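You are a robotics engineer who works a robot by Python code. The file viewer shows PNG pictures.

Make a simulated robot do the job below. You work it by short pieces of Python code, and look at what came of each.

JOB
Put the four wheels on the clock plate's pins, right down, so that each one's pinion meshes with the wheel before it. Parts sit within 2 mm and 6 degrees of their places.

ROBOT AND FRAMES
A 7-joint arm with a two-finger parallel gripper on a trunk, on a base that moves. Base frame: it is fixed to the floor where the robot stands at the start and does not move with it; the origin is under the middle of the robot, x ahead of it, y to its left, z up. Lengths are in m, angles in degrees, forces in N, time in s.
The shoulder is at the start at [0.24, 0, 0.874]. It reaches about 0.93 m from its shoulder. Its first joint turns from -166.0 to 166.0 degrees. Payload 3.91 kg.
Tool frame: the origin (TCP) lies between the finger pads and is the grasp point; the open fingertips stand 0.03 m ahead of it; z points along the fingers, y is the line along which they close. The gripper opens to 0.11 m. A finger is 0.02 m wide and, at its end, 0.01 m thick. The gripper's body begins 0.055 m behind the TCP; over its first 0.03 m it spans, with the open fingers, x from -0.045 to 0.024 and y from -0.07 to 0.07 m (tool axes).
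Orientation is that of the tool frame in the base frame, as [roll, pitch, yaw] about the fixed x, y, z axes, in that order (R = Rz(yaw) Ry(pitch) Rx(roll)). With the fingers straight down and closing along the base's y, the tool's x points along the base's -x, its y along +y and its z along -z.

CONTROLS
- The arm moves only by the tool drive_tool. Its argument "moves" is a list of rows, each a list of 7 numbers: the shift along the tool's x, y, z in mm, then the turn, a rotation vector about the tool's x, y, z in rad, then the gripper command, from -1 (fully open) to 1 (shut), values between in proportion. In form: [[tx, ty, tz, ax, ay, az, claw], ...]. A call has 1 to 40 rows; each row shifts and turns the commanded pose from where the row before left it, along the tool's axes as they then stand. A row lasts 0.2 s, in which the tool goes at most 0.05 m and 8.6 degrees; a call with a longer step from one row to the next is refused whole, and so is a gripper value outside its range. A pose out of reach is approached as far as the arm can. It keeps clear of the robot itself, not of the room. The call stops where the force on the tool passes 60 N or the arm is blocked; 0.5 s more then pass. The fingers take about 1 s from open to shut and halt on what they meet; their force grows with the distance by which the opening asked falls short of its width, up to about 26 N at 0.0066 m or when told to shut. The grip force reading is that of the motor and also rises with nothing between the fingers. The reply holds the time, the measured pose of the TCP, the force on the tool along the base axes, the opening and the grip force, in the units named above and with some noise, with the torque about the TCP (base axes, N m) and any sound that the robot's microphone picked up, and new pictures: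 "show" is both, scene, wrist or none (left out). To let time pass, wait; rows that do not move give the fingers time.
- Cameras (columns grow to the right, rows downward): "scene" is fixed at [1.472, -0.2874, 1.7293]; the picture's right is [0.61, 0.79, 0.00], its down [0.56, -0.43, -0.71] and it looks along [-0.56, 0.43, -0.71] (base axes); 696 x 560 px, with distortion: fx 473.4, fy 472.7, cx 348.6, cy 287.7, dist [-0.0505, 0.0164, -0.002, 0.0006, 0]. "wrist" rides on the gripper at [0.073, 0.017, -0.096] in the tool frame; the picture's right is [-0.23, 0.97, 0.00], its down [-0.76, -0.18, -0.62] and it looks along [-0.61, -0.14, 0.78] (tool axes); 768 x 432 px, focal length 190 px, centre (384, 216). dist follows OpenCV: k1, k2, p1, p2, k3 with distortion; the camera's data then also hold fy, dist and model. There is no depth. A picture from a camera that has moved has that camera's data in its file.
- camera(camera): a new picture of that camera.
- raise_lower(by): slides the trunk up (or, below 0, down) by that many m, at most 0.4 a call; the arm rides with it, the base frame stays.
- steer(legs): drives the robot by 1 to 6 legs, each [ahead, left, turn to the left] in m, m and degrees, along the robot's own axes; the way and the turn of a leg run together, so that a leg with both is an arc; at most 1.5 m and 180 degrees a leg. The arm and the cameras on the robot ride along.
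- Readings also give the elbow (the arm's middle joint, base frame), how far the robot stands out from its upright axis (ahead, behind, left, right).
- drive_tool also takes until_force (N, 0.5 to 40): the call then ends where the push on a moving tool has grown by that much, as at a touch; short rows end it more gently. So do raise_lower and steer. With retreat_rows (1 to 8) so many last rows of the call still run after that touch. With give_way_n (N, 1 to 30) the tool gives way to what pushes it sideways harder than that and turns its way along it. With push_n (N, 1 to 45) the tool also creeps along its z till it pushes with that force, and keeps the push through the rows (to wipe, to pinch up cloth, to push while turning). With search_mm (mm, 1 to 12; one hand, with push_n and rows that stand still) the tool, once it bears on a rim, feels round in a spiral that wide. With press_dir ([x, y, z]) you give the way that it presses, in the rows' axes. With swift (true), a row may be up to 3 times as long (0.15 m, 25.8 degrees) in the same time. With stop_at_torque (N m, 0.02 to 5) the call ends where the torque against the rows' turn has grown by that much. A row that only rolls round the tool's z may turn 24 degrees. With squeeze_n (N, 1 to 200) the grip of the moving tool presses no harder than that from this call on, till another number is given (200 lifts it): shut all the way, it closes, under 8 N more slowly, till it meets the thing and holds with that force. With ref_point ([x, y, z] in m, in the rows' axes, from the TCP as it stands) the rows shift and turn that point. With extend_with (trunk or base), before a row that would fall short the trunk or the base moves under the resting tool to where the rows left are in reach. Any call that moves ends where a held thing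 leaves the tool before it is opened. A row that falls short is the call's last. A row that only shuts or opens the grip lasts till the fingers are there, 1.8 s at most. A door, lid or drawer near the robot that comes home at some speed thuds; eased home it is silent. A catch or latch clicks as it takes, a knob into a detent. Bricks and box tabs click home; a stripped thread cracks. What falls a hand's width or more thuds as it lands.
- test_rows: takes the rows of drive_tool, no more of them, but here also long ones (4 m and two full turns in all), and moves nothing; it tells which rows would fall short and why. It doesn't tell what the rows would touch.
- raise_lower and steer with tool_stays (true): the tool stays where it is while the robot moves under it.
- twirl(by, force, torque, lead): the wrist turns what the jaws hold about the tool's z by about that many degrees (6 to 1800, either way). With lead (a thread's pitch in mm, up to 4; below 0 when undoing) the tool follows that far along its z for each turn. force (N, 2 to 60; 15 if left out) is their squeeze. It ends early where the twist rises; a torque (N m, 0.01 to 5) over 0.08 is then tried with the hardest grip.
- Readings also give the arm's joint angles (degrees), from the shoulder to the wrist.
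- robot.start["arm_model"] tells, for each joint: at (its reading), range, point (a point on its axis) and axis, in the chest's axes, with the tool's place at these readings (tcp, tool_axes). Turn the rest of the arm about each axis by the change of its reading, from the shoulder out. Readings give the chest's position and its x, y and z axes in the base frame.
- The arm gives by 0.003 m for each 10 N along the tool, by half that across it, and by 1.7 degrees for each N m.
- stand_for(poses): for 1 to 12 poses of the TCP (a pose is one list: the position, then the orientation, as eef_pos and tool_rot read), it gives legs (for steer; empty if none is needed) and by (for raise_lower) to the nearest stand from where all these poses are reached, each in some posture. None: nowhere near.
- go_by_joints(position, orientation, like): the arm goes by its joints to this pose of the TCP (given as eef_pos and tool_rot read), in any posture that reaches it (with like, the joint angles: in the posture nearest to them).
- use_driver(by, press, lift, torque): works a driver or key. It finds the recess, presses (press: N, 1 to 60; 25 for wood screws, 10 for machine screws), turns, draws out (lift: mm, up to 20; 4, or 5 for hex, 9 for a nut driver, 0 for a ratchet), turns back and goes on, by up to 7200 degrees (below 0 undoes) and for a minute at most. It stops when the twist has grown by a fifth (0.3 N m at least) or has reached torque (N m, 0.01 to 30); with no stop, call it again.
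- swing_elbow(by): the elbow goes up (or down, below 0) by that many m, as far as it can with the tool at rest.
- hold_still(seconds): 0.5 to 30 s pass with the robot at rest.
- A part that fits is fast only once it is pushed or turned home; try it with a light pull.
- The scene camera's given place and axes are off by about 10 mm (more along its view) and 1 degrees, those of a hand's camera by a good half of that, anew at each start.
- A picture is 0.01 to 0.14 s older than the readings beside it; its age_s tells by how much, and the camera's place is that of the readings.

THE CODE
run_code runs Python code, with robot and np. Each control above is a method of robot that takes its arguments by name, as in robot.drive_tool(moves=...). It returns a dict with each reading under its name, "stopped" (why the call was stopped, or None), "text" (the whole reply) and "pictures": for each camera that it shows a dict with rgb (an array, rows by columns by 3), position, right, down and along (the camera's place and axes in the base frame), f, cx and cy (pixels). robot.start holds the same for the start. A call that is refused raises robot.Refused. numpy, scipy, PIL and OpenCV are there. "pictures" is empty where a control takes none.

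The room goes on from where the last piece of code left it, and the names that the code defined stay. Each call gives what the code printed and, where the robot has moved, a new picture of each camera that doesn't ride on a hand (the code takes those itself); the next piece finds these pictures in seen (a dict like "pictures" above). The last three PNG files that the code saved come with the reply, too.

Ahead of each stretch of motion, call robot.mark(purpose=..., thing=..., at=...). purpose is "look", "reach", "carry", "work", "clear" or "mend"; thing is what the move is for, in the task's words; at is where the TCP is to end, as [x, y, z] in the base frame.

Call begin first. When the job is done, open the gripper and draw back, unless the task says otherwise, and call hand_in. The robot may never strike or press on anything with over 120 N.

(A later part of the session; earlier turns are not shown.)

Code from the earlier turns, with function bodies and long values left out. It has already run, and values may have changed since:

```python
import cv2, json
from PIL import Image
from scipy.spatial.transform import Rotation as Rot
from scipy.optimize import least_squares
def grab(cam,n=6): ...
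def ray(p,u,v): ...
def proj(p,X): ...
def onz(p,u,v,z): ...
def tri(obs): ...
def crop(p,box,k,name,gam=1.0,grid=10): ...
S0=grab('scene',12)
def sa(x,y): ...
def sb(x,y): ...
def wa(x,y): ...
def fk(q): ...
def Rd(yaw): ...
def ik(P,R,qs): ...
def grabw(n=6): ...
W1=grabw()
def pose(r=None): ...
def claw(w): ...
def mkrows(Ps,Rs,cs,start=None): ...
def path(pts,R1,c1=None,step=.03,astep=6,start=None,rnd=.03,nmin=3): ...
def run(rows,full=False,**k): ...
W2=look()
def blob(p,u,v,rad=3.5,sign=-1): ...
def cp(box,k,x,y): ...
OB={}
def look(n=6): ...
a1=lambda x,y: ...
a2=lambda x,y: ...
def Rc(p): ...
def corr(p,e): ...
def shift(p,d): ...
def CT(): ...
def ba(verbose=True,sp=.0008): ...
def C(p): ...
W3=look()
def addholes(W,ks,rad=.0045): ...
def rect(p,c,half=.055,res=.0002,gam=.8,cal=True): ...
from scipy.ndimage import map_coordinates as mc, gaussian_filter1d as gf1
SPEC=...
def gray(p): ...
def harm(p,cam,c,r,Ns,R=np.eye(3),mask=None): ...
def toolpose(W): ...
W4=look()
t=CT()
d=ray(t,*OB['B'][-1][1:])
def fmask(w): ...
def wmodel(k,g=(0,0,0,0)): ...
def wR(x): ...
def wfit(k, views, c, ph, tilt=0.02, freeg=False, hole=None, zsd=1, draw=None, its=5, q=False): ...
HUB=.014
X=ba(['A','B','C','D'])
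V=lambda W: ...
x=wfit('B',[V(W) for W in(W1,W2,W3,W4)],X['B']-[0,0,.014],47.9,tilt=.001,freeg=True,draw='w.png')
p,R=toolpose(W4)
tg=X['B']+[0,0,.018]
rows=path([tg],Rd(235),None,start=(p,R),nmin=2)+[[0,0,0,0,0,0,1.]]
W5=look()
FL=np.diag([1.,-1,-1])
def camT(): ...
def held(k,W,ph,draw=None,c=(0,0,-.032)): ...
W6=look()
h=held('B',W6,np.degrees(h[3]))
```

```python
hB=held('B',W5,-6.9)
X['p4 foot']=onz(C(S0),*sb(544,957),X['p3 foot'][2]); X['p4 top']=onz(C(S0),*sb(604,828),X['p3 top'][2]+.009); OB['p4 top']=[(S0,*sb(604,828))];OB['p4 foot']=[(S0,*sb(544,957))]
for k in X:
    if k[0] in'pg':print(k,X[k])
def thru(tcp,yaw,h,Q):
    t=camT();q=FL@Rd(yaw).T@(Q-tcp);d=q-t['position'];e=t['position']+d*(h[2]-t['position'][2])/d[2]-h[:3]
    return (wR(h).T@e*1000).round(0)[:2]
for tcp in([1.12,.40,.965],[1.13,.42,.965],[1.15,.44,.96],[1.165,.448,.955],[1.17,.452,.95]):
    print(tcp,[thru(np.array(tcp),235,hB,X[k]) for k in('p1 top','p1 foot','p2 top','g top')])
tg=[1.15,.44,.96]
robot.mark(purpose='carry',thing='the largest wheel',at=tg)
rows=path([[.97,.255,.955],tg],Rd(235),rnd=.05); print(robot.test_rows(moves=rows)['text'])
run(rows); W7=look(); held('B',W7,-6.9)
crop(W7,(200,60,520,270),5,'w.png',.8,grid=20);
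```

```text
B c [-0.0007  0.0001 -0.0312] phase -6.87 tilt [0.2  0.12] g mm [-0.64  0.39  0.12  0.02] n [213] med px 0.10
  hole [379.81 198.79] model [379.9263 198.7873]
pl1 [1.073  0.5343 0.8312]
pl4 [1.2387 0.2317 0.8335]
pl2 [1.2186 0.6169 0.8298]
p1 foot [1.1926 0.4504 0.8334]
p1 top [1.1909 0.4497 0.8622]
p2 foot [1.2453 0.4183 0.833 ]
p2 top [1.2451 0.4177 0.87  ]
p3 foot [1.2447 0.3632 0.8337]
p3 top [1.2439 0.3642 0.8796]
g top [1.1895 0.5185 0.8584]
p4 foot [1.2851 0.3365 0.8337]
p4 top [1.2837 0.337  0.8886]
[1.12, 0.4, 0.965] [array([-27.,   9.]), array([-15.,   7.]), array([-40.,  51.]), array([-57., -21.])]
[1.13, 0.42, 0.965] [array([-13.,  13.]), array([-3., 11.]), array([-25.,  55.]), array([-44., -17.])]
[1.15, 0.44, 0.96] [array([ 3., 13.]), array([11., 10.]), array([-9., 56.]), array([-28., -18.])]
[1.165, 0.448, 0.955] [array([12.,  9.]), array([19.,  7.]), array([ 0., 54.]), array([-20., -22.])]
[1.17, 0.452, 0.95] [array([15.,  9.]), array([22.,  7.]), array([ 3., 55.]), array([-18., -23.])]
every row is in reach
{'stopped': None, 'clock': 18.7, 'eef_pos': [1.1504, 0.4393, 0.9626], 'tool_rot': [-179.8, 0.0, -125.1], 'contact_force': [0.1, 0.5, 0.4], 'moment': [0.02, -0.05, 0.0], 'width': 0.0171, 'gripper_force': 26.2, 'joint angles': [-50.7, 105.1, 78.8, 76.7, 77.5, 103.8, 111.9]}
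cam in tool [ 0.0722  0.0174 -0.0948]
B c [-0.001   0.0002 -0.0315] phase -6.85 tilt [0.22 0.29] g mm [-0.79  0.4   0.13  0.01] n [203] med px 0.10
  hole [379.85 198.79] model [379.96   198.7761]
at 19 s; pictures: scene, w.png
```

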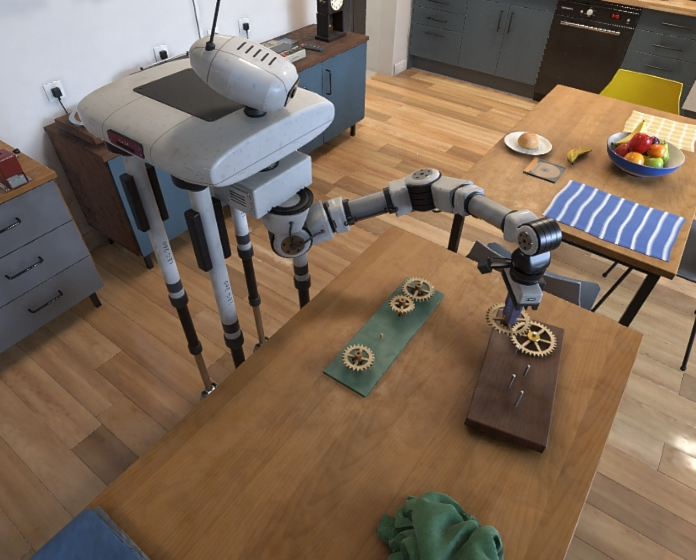

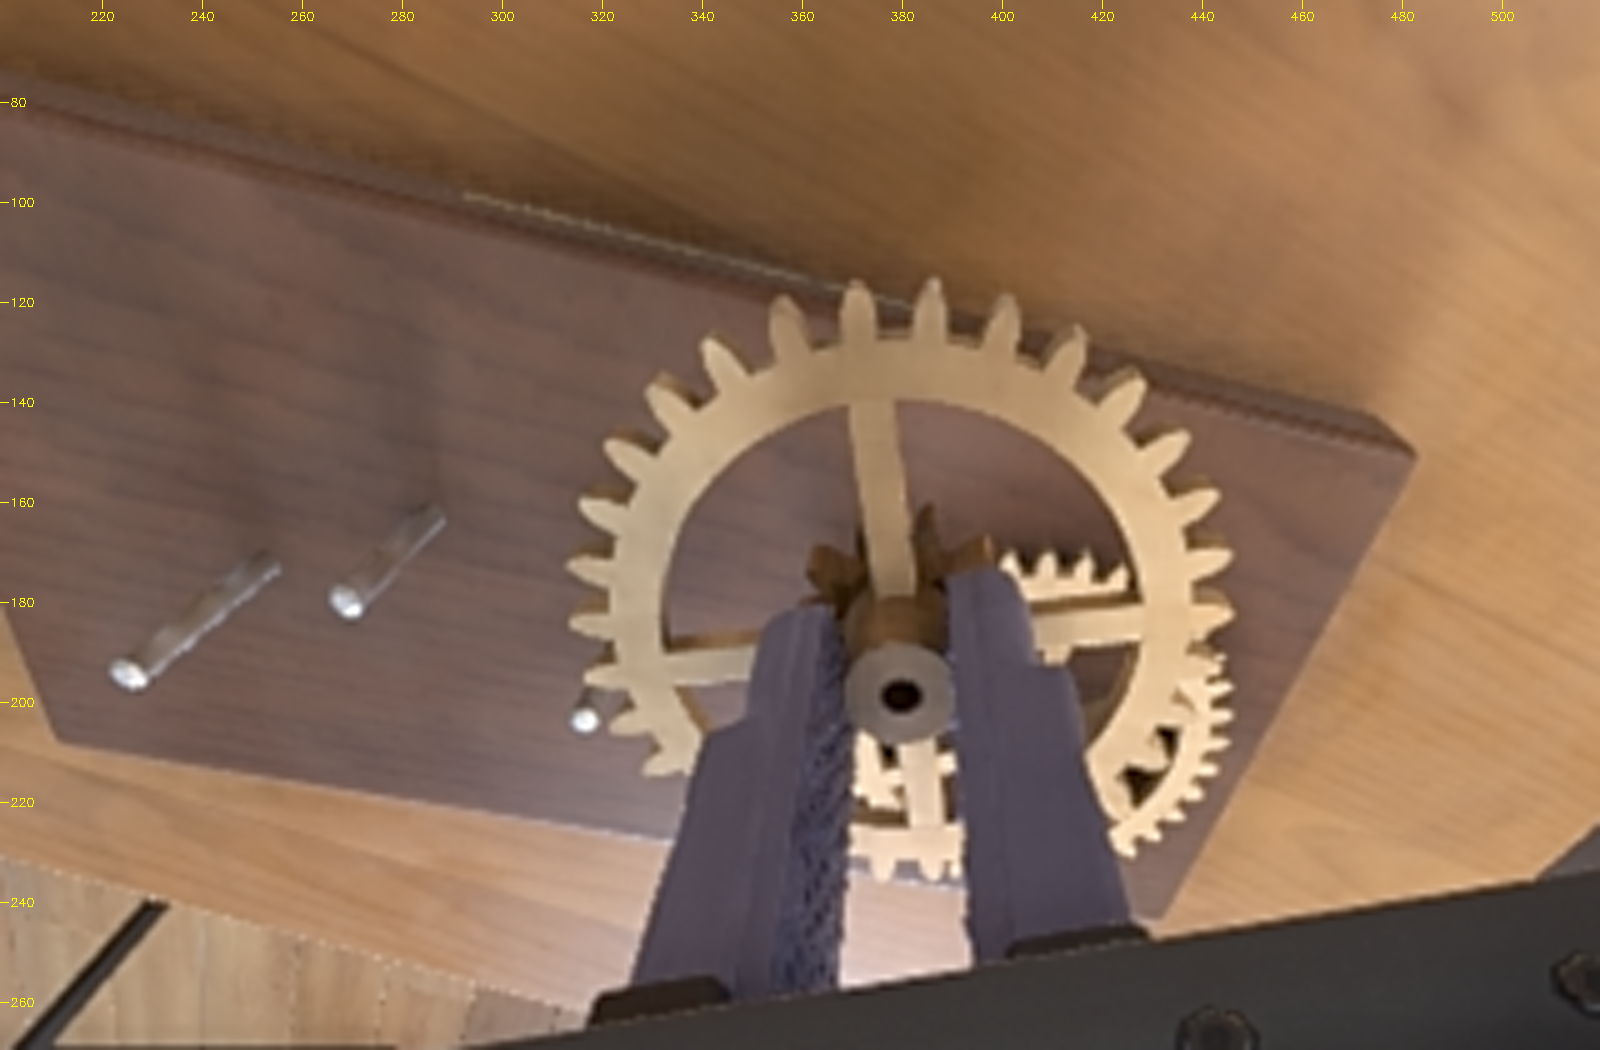

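```python
a7=lambda x,y:(W7,*cp((200,60),5,x,y))
OB['pl1'].append(a7(1417,458));OB['pl2'].append(a7(1160,919));OB['pl3']=[a7(57,741),(S0,*sb(823,1325))]
OB['p2 top'].append(a7(585,718));OB['p3 top'].append(a7(347,601));OB['p4 top'].append(a7(128,673))
OB['p3 foot'].append(a7(431,519));OB['p4 foot'].append(a7(267,565))
X=ba([k for k in OB if k[0] in 'pg'])
xg=wfit('G',[V(S0),V(W1)],np.r_[X['g top'][:2],X['p2 foot'][2]+.0095],30.8,tilt=.001,freeg=True)
for tcp in([1.18,.455,.945],[1.185,.46,.945],[1.19,.462,.945],[1.185,.46,.935],[1.19,.435,.945],[1.195,.44,.94]):
    print(tcp,[thru(np.array(tcp),235,hB,X[k]) for k in('p1 top','p1 foot','p2 top','g top')])
crop(W7,(0,0,768,432),2,'w.png',grid=50);crop(W7,(210,150,330,220),12,'a.png',.8);
S1=grab('scene');crop(S1,(345,300,425,380),9,'b.png',.8);
```

```text
w [ 0.0017  0.002  -0.0009  0.0101  0.0066  0.0033] [0.0004 0.0005 0.0011 0.0026 0.0022 0.0016] 
s [ 0.0054  0.0051 -0.0121 -0.0012  0.0083 -0.0125] fing [-0.0004  0.0007  0.    ] rms 0.6895017531210587
view d mm [[0.4, 0.3, -0.3], [-0.4, 0.6, 0.2], [0.1, -0.0, 0.0], [0.1, -0.0, -0.8], [-0.2, -0.3, 0.4], [-1.4, 0.3, 1.1], [0.3, -0.6, 0.2]]
pl1 [1.0728 0.5361 0.8295] [0.0009 0.0013 0.0018] [[0.1, 0.0], [0.1, -0.3], [-0.1, -0.6], [-0.2, -0.1]]
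pl4 [1.239  0.2322 0.8325] [0.0011 0.0011 0.0019] [[-0.3, -0.1], [0.1, -0.1]]
pl2 [1.2186 0.618  0.8278] [0.0013 0.0018 0.002 ] [[-0.2, -0.1], [-0.1, 0.1], [0.1, 0.2]]
p1 foot [1.1928 0.4514 0.8318] [0.0012 0.0018 0.0023] [[0.0, -0.1], [-0.4, -0.0]]
p1 top [1.1911 0.4508 0.8607] [0.0012 0.0018 0.0022] [[-0.0, 0.0], [0.2, 0.0]]
p2 foot [1.2456 0.4192 0.8314] [0.0013 0.0019 0.0024] [[0.0, -0.1], [-0.3, -0.0]]
p2 top [1.2451 0.4188 0.8682] [0.0012 0.001  0.0016] [[-0.1, 0.0], [-0.2, -0.2], [0.0, 0.1]]
p3 foot [1.2454 0.3647 0.8323] [0.0011 0.001  0.0016] [[0.3, -0.1], [-0.3, 0.0], [-0.0, -0.1]]
p3 top [1.2441 0.3649 0.8782] [0.0011 0.001  0.0015] [[-0.1, 0.0], [0.0, 0.0], [0.0, 0.1]]
g top [1.1896 0.5197 0.8569] [0.0011 0.0015 0.0018] [[-0.1, 0.5], [0.5, 0.6], [0.2, -0.0]]
p4 top [1.2842 0.3383 0.8869] [0.0012 0.001  0.0015] [[0.1, -0.0], [-0.0, -0.1]]
p4 foot [1.2857 0.3384 0.8317] [0.0012 0.0011 0.0016] [[0.4, -0.1], [-0.0, -0.2]]
pl3 [1.3862 0.3121 0.8304] [0.0014 0.0012 0.0016] [[0.0, 0.2], [-0.3, 0.1]]
G c [1.1903 0.5214 0.8395] phase 30.87 tilt [-0.   -0.07] g mm [-0.83  0.81  0.29  0.35] n [431, 187] med px 0.10
[1.18, 0.455, 0.945] [array([19.,  5.]), array([26.,  3.]), array([ 8., 51.]), array([-15., -28.])]
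[1.185, 0.46, 0.945] [array([24.,  5.]), array([30.,  3.]), array([13., 51.]), array([-10., -28.])]
[1.19, 0.462, 0.945] [array([28.,  3.]), array([33.,  2.]), array([16., 49.]), array([ -6., -30.])]
[1.185, 0.46, 0.935] [array([21.,  6.]), array([28.,  4.]), array([ 9., 55.]), array([-15., -29.])]
[1.19, 0.435, 0.945] [array([ 13., -10.]), array([21., -9.]), array([ 2., 36.]), array([-20., -42.])]
[1.195, 0.44, 0.94] [array([ 17., -10.]), array([24., -9.]), array([ 5., 37.]), array([-18., -44.])]
at 19 s; pictures: w.png, a.png, b.png
```

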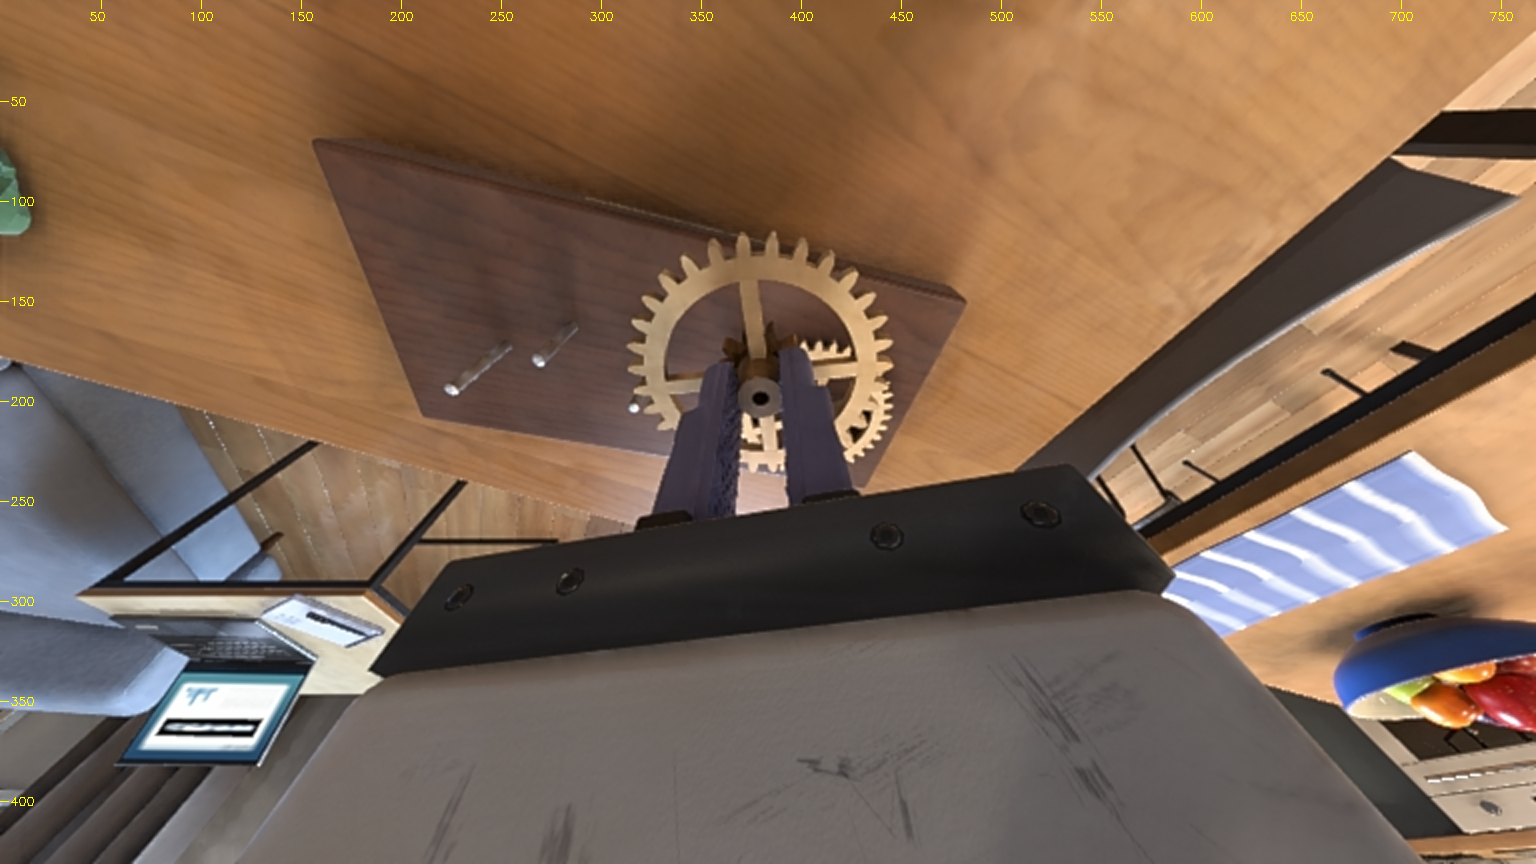

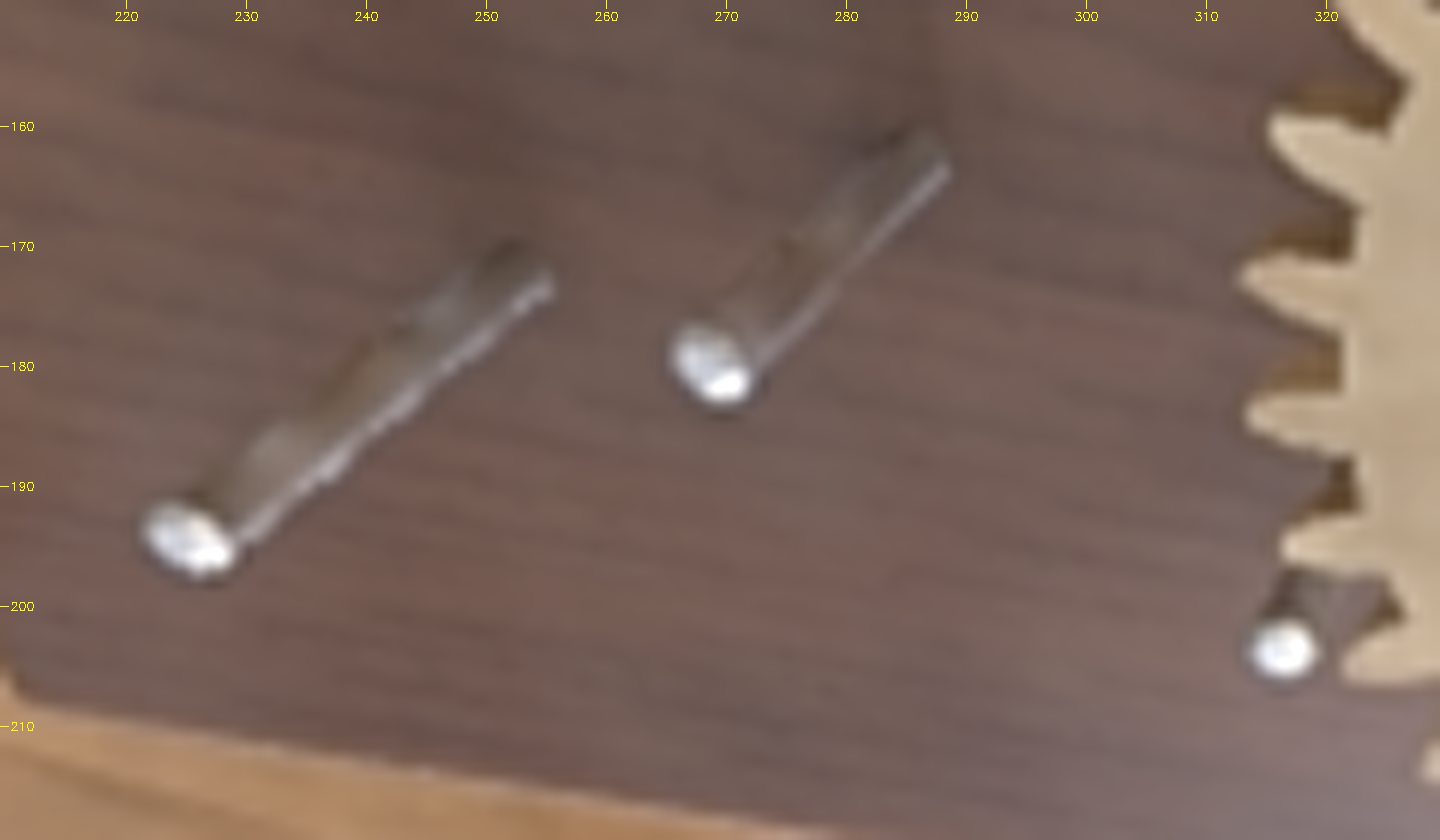

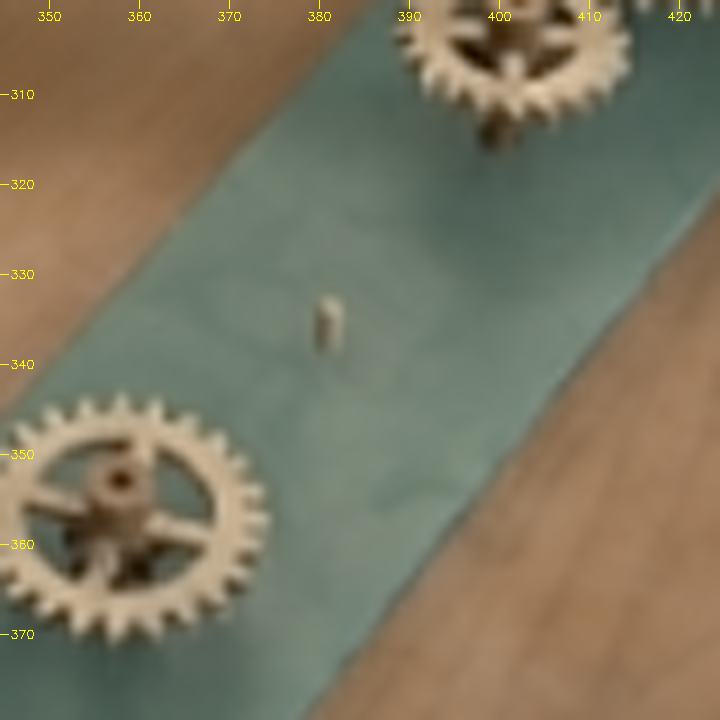

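```python
def pinov(W,cam,x,n,ph,zs=(-.0075,-.0165),k=14,half=30,gam=.55):
    R=wR(np.r_[x[:3],0,x[4:6]]);c=proj(cam,x[:3]-[0,0,.008])[0];box=(int(c[0])-half,int(c[1])-half,int(c[0])+half,int(c[1])+half)
    im=crop(W,box,k,None,gam,0);rt=n*.0015+.0027
    f=lambda P:((proj(cam,np.array(P)@R.T+x[:3])-box[:2]+.5)*k).astype(np.int32)
    for i in range(n):
        a=x[3]+np.radians(ph+360*i/n);e=np.array([np.cos(a),np.sin(a),0])
        cv2.polylines(im,[f([e*(rt-.005)+[0,0,zs[0]],e*rt+[0,0,zs[0]],e*rt+[0,0,zs[1]]])],False,(255,0,0),1)
    return im
xs={i:wfit('B',[V(W)],X['B']-[0,0,.014],48,tilt=.002,q=True) for i,W in((2,W2),(3,W3),(4,W4))}
ph=22.5-48
Image.fromarray(np.vstack([np.hstack([pinov(W2,C(W2),xs[2],10,ph,k=20,half=18),pinov(W3,C(W3),xs[3],10,ph,k=15,half=24)]),np.hstack([pinov(W4,C(W4),xs[4],10,ph,k=12),pinov(W6,camT(),hB,10,ph,k=12)])])).save('a.png')
```

```text
at 19 s; pictures: a.png
```

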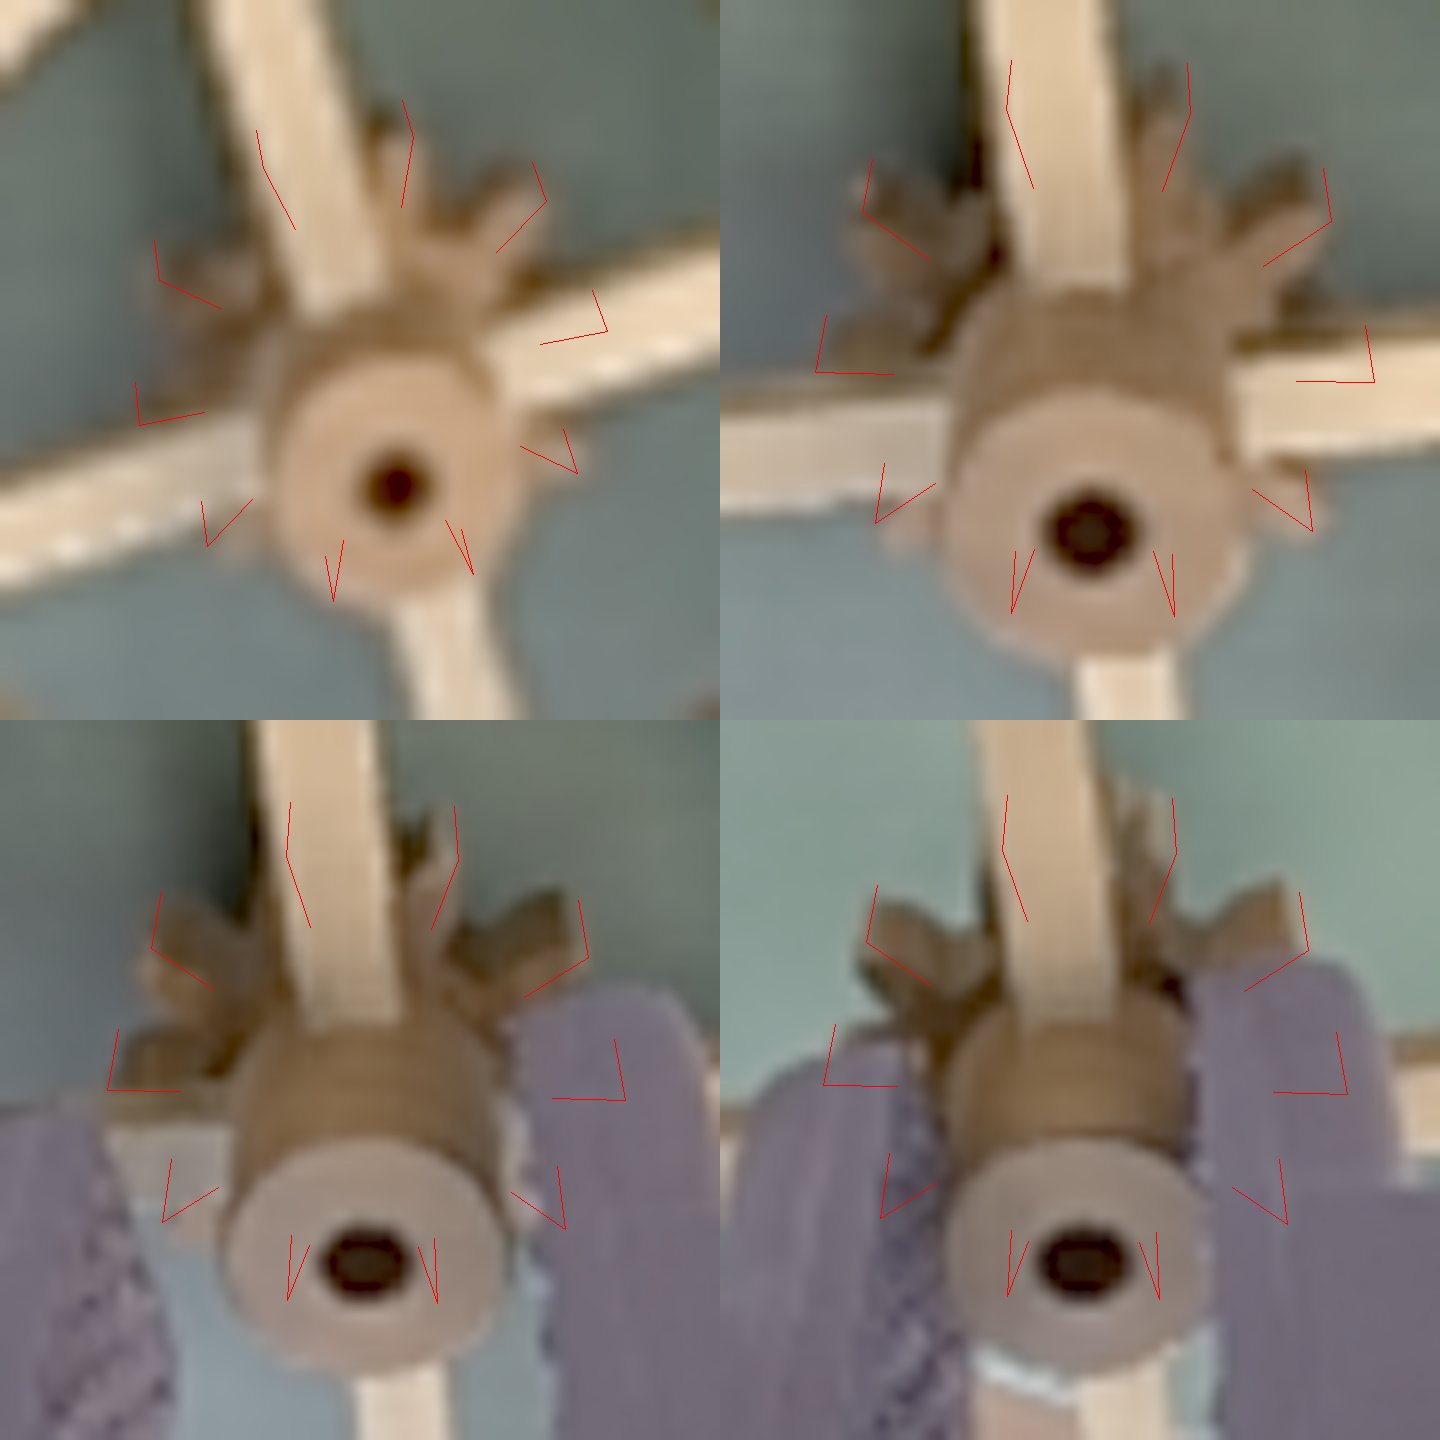

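```python
Image.fromarray(np.vstack([np.hstack([pinov(W3,C(W3),xs[3],10,ph,(-.006,-.016),k=15,half=24),pinov(W7,camT(),hB,10,ph,(-.006,-.016),k=12)]) for ph in(-21.5,-18)])).save('a.png')
```

```text
at 19 s; pictures: a.png
```

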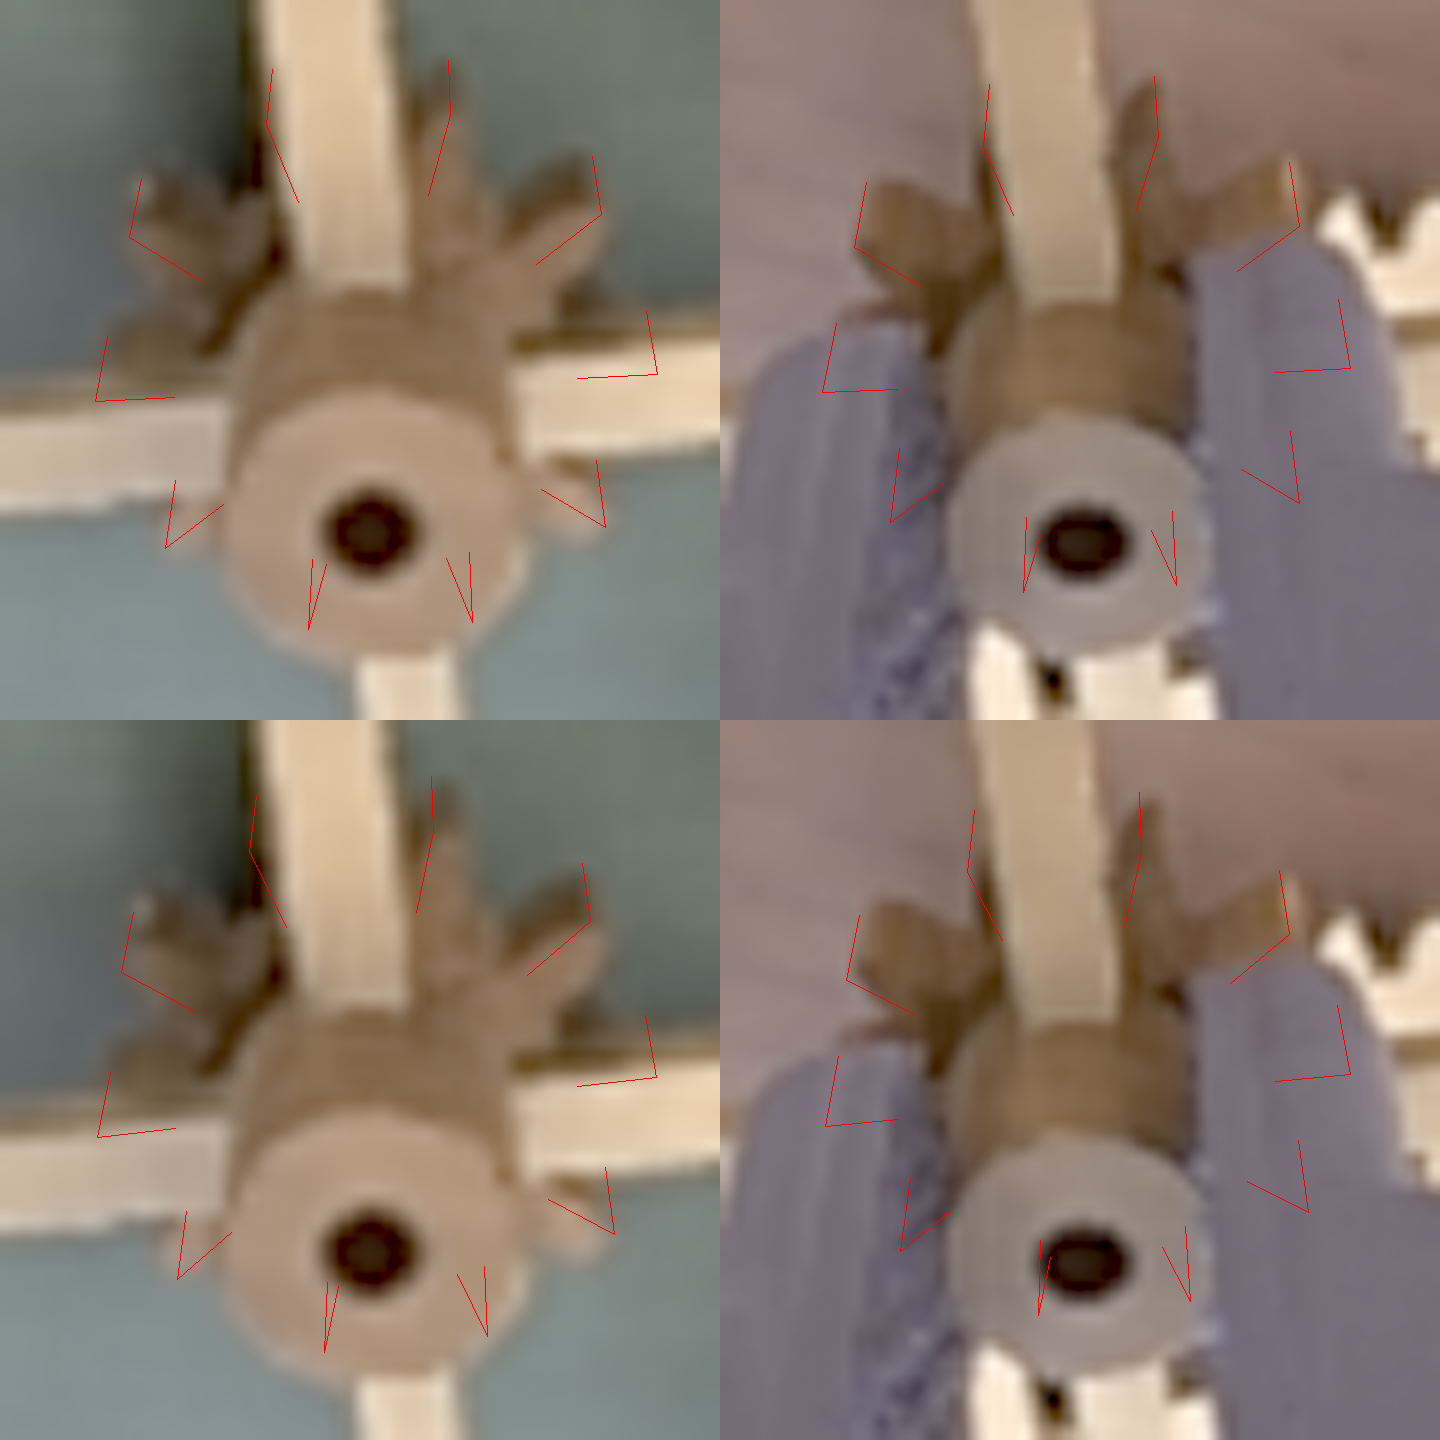

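```python
PIN={'B':(10,-22.)}
def meshyaw(k,h,prev,Nprev,pin,near):
    n,ph=PIN[k];d=pin[:2]-prev[:2];a=np.degrees(np.arctan2(d[1],d[0]));pt=360/Nprev
    e=(np.degrees(prev[3])-a+pt/2)%pt-pt/2
    leaf=a+180-e*Nprev/n+180/n
    yaw=leaf-ph-np.degrees(h[3]); pp=360/n; yaw=near+(yaw-near+pp/2)%pp-pp/2
    print('dist %.1f dir %.1f tooth off %.2f yaw %.1f'%(np.linalg.norm(d)*1000,a,e,yaw)); return yaw
def peek(Q,yaw,h,z,wxy):
    t=camT();e=h[:3]+wR(h)@np.r_[np.array(wxy)/1000,0];M=Rd(yaw)@FL;d=M@(e-t['position']);c=M@t['position']
    return Q-d*(Q[2]-z-c[2])/d[2]-c
yaw=meshyaw('B',hB,xg,36,X['p1 top'],240)
for w in((23,11),(23,-12)): print(peek(X['p1 top'],yaw,hB,.942,w))
tg=peek(X['p1 top'],yaw,hB,.942,(23,11))
robot.mark(purpose='carry',thing='the largest wheel',at=tg.round(4).tolist())
run(path([tg],Rd(yaw),step=.015,start=toolpose(W7))); W8=look()
crop(W8,(180,70,500,270),5,'w.png',.8,grid=20);
```

```text
dist 70.6 dir -89.3 tooth off 0.22 yaw 244.8
[1.1762 0.463  0.942 ]
[1.2033 0.4461 0.942 ]
{'stopped': None, 'clock': 20.0, 'eef_pos': [1.1771, 0.4648, 0.9437], 'tool_rot': [-179.8, 0.3, -115.0], 'contact_force': [0.5, -0.5, 0.1], 'moment': [0.0, -0.01, 0.0], 'width': 0.0171, 'gripper_force': 25.8, 'joint angles': [-47.3, 104.0, 81.9, 68.9, 79.9, 102.1, 107.3]}
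cam in tool [ 0.0745  0.0197 -0.0958]
at 20 s; pictures: scene, w.png
```

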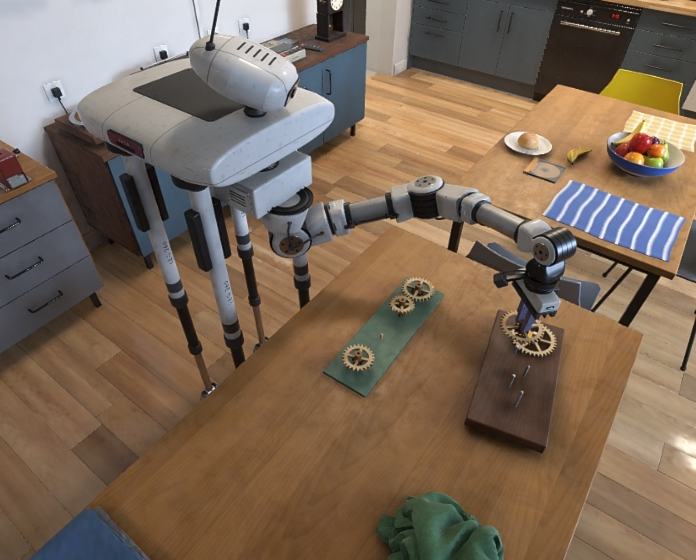

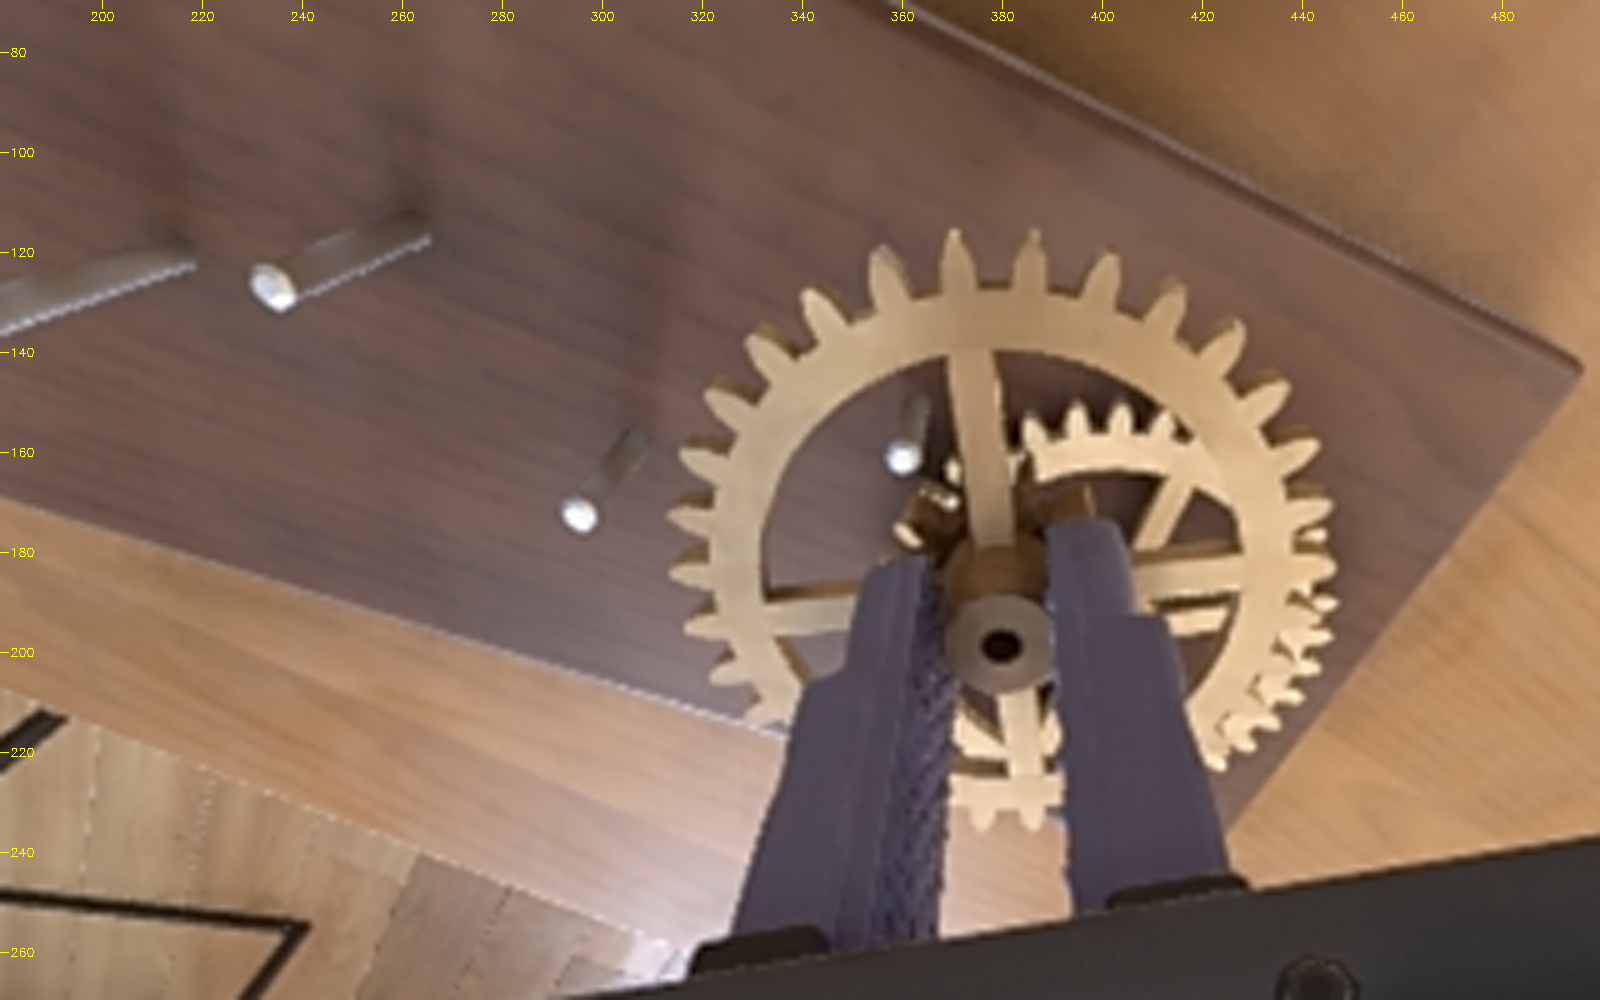

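```python
def tip(W,k,d0=(0,0)):
    c=C(W);uv=proj(c,X[k])[0];r_=max(np.linalg.norm(proj(c,X[k]+.0025*np.array(e))[0]-uv) for e in([1,0,0],[0,1,0],[.7,.7,0],[.7,-.7,0]));uv=uv+d0
    h=int(r_*2+4);x0,y0=int(uv[0])-h,int(uv[1])-h
    G=cv2.resize(W['img'][y0:y0+2*h+1,x0:x0+2*h+1,2],None,fx=6,fy=6,interpolation=cv2.INTER_CUBIC)
    Rr=cv2.resize(W['img'][y0:y0+2*h+1,x0:x0+2*h+1,0],None,fx=6,fy=6,interpolation=cv2.INTER_CUBIC)
    n_,lab,s_,ce=cv2.connectedComponentsWithStats(((G>150)&(G>Rr-22)).astype(np.uint8));ce=(ce+.5)/6-.5+[x0,y0]
    j=[i for i in range(1,n_) if s_[i,4]>36*r_*r_*.8]
    if not j: print(k,'none');return None
    i=min(j,key=lambda i:np.linalg.norm(ce[i]-uv));print(k,'pred',uv.round(1),'got',ce[i].round(2),'area/r2 %.2f'%(s_[i,4]/36/r_**2));return tuple(ce[i])
def addtips(W,ns,d0=(0,0)):
    for i in ns:
        k='p%d top'%i;b=tip(W,k,d0)
        if b: OB[k]=[o for o in OB[k] if o[0] is not W]+[(W,*b)]
addtips(W7,[2,3,4]);addtips(W8,[1,2,3,4])
a8=lambda x,y:(W8,*cp((180,70),5,x,y))
OB['pl1'].append(a8(1585,372));OB['pl4'].append((W7,*cp((0,0),2,313,143)))
X=ba([k for k in OB if 'top' in k],sp=.001)
def hmask(W,k,h):
    m=fmask(W['w']).copy();s=SPEC[k];t=camT();R=wR(h);a=np.radians(np.arange(0,360,5));E=np.c_[np.cos(a),np.sin(a),0*a]
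    f=lambda P,z:proj(t,(np.array(P)+[0,0,z])@R.T+h[:3]).round().astype(np.int32)
    for z in(0,-.006):
        cv2.fillPoly(m,[f(E*(s['root']+.007),z),f(E*(s['rin']-.0005),z)],0)
        for P in([[-1,-1,0],[1,-1,0],[1,1,0],[-1,1,0]],):
            for sc in([s['rin'],.0045,0],[.0045,s['rin'],0]): cv2.fillPoly(m,[f(np.array(P)*sc,z)],0)
    for z in(-.006,-.017): cv2.fillPoly(m,[f(E*.0185,z)],0)
    return m
xg=wfit('G',[V(S0),V(W1),(W7,C(W7),hmask(W7,'B',hB)),(W8,C(W8),hmask(W8,'B',hB))],xg[:3],30.87,tilt=.001,freeg=True,draw='a.png');SPEC['G']['g']=np.array([-.0011,.0005,.00015,0])
xg8=wfit('G',[(W7,C(W7),hmask(W7,'B',hB)),(W8,C(W8),hmask(W8,'B',hB))],xg[:3],30.87,tilt=.001)
meshyaw('B',hB,xg,36,X['p1 top'],240);meshyaw('B',hB,xg8,36,X['p1 top'],240)
print(toolpose(W8)[0],W8['T'][0],[np.linalg.norm((X['p%d top'%i]-X['p%d top'%(i+1)])[:2]) for i in(1,2,3)])
for W in(W1,W2,W3,W4,W7,W8): print((toolpose(W)[0]-W['T'][0])*1000)
```

```text
p2 top pred [316.5 203.2] got [316.57 203.83] area/r2 3.55
p3 top pred [268.9 179.8] got [269.02 180.52] area/r2 2.58
p4 top pred [225.1 194. ] got [225.61 194.81] area/r2 2.64
p1 top pred [358.5 161.2] got [360.08 161.43] area/r2 3.63
p2 top pred [294.9 172.3] got [295.5  172.77] area/r2 3.70
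p3 top pred [234.1 128.1] got [234.28 127.82] area/r2 2.47
p4 top pred [167.6 136.4] got [167.11 136.89] area/r2 1.95
w [ 0.0016  0.0018 -0.0011  0.0088  0.0074  0.0029] [0.0004 0.0005 0.0011 0.0025 0.0022 0.0017] 
s [ 0.0083  0.0066 -0.0123  0.0003  0.0058 -0.0139] fing [-0.0004  0.0008  0.    ] rms 0.694822404021004
view d mm [[0.3, 0.4, -0.4], [-0.6, 0.8, 0.3], [0.1, -0.0, 0.0], [0.0, 0.1, -0.6], [-0.2, -0.0, 0.5], [-1.2, 0.1, 0.9], [-0.4, -1.0, 1.0], [1.3, -0.3, -1.1]]
p1 top [1.1907 0.4511 0.8615] [0.001  0.001  0.0017] [[0.1, 0.0], [0.2, -0.1], [-0.0, -0.0]]
p2 top [1.2449 0.4189 0.8694] [0.0011 0.0009 0.0015] [[-0.0, -0.0], [-0.1, -0.1], [-0.0, 0.0], [0.0, 0.0]]
p3 top [1.2438 0.365  0.8792] [0.001  0.0009 0.0015] [[-0.1, -0.0], [0.0, 0.0], [0.1, -0.1], [-0.1, 0.1]]
g top [1.1889 0.5196 0.8579] [0.0011 0.0014 0.0018] [[-0.1, 0.4], [0.6, 0.6], [0.2, -0.0]]
p4 top [1.2842 0.3387 0.8879] [0.0011 0.0009 0.0014] [[0.2, -0.0], [-0.0, 0.1], [0.0, -0.1]]
G c [1.1897 0.5207 0.841 ] phase 31.10 tilt [-0.05 -0.05] g mm [-0.99  0.87  0.3   0.31] n [431, 191, 33, 50] med px 0.10
G c [1.1894 0.5199 0.8418] phase 31.06 tilt [0.01 0.  ] g mm [-1.1   0.5   0.16  0.  ] n [31, 51] med px 0.10
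dist 69.7 dir -89.2 tooth off 0.28 yaw 244.7
dist 68.9 dir -88.9 tooth off 0.01 yaw 245.9
[1.1755 0.4641 0.9424] [1.1771 0.4648 0.9437] [np.float64(0.06306479570621429), np.float64(0.05390389559419731), np.float64(0.04815556565504795)]
[-0.1233  0.4795 -1.2053]
[-1.1283  0.1662 -1.6685]
[-0.4614  1.6032 -0.7526]
[-0.6119  0.4852 -1.2025]
[-0.3933 -0.1402 -0.2723]
[-1.6332 -0.6919 -1.3291]
at 20 s; pictures: a.png
```

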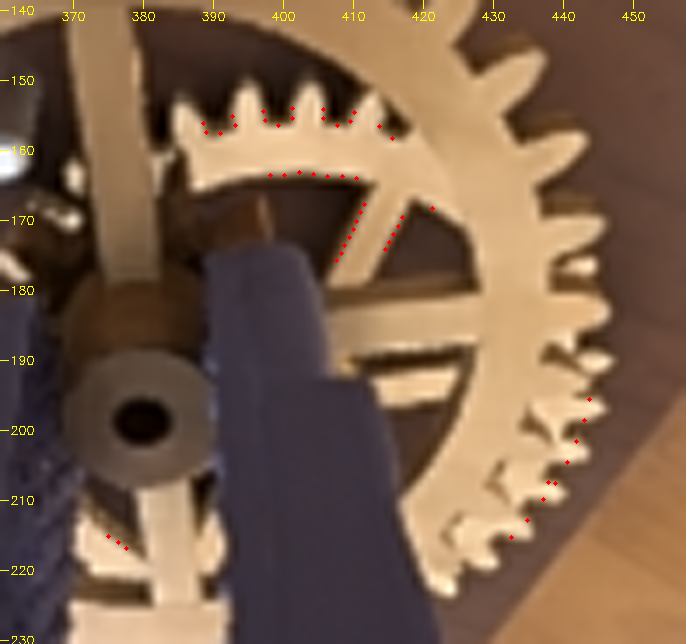

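```python
LEN={'B':.0185,'D':.0275,'A':.0365,'C':.0455}
def foot(k,h): return FL@(h[:3]-LEN[k]*wR(h)[:,2])
def locate(W,ns,extra=[]):
    W['d']=np.zeros(6);W['d'][:3]=.5*(W['T'][0]+[-.0007,.0003,-.001]-toolpose(W)[0]);d0=W['d'].copy()
    ob=[(X['p%d top'%i],b) for i in ns for b in[tip(W,'p%d top'%i)] if b]+extra
    def f(d):
        W['d']=d;return np.r_[(d[:3]-d0[:3])/.0008,d[3:]/.0008,np.concatenate([(proj(C(W),P)[0]-b)/.15 for P,b in ob])]
    s=least_squares(f,d0,x_scale=.001);W['d']=s.x;print('d',(s.x-d0)*1000,'res',(s.fun[6:]*.15).round(2));return toolpose(W)
yaw=245.5;P1=X['p1 top']
tg=P1+[0,0,.0055]-Rd(yaw)@foot('B',hB)
robot.mark(purpose='carry',thing='the largest wheel',at=tg.round(4).tolist())
run(path([tg],Rd(yaw),step=.012,start=toolpose(W8))); W9=look()
p,R=locate(W9,[2,3,4]); print('foot-pin mm',(p+R@foot('B',hB)-P1)*1000,Rot.from_matrix(R).as_euler('xyz',degrees=True))
crop(W9,(180,70,500,270),5,'w.png',.8,grid=20);S=grab('scene');crop(S,(480,300,570,390),10,'a.png',.8);
```

```text
{'stopped': None, 'clock': 21.2, 'eef_pos': [1.189, 0.4517, 0.9193], 'tool_rot': [-179.9, -0.2, -114.6], 'contact_force': [1.3, -0.5, 0.3], 'moment': [0.01, -0.03, -0.02], 'width': 0.0171, 'gripper_force': 25.9, 'joint angles': [-45.2, 102.1, 83.5, 68.7, 80.8, 100.4, 105.5]}
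cam in tool [ 0.074   0.0155 -0.0938]
p2 top pred [307.2 187.3] got [305.97 187.1 ] area/r2 2.78
p3 top pred [241.  139.4] got [240.69 138.65] area/r2 2.45
p4 top pred [163.8 149.2] got [163.38 148.29] area/r2 2.17
d [-0.6456  0.6013  0.892  -0.5025  0.1529  1.1762] res [ 0.41 -0.34 -0.34  0.13  0.04  0.14]
foot-pin mm [-1.881   1.0486  7.2644] [-179.9605   -0.2373 -114.5532]
at 21 s; pictures: scene, w.png, a.png
```

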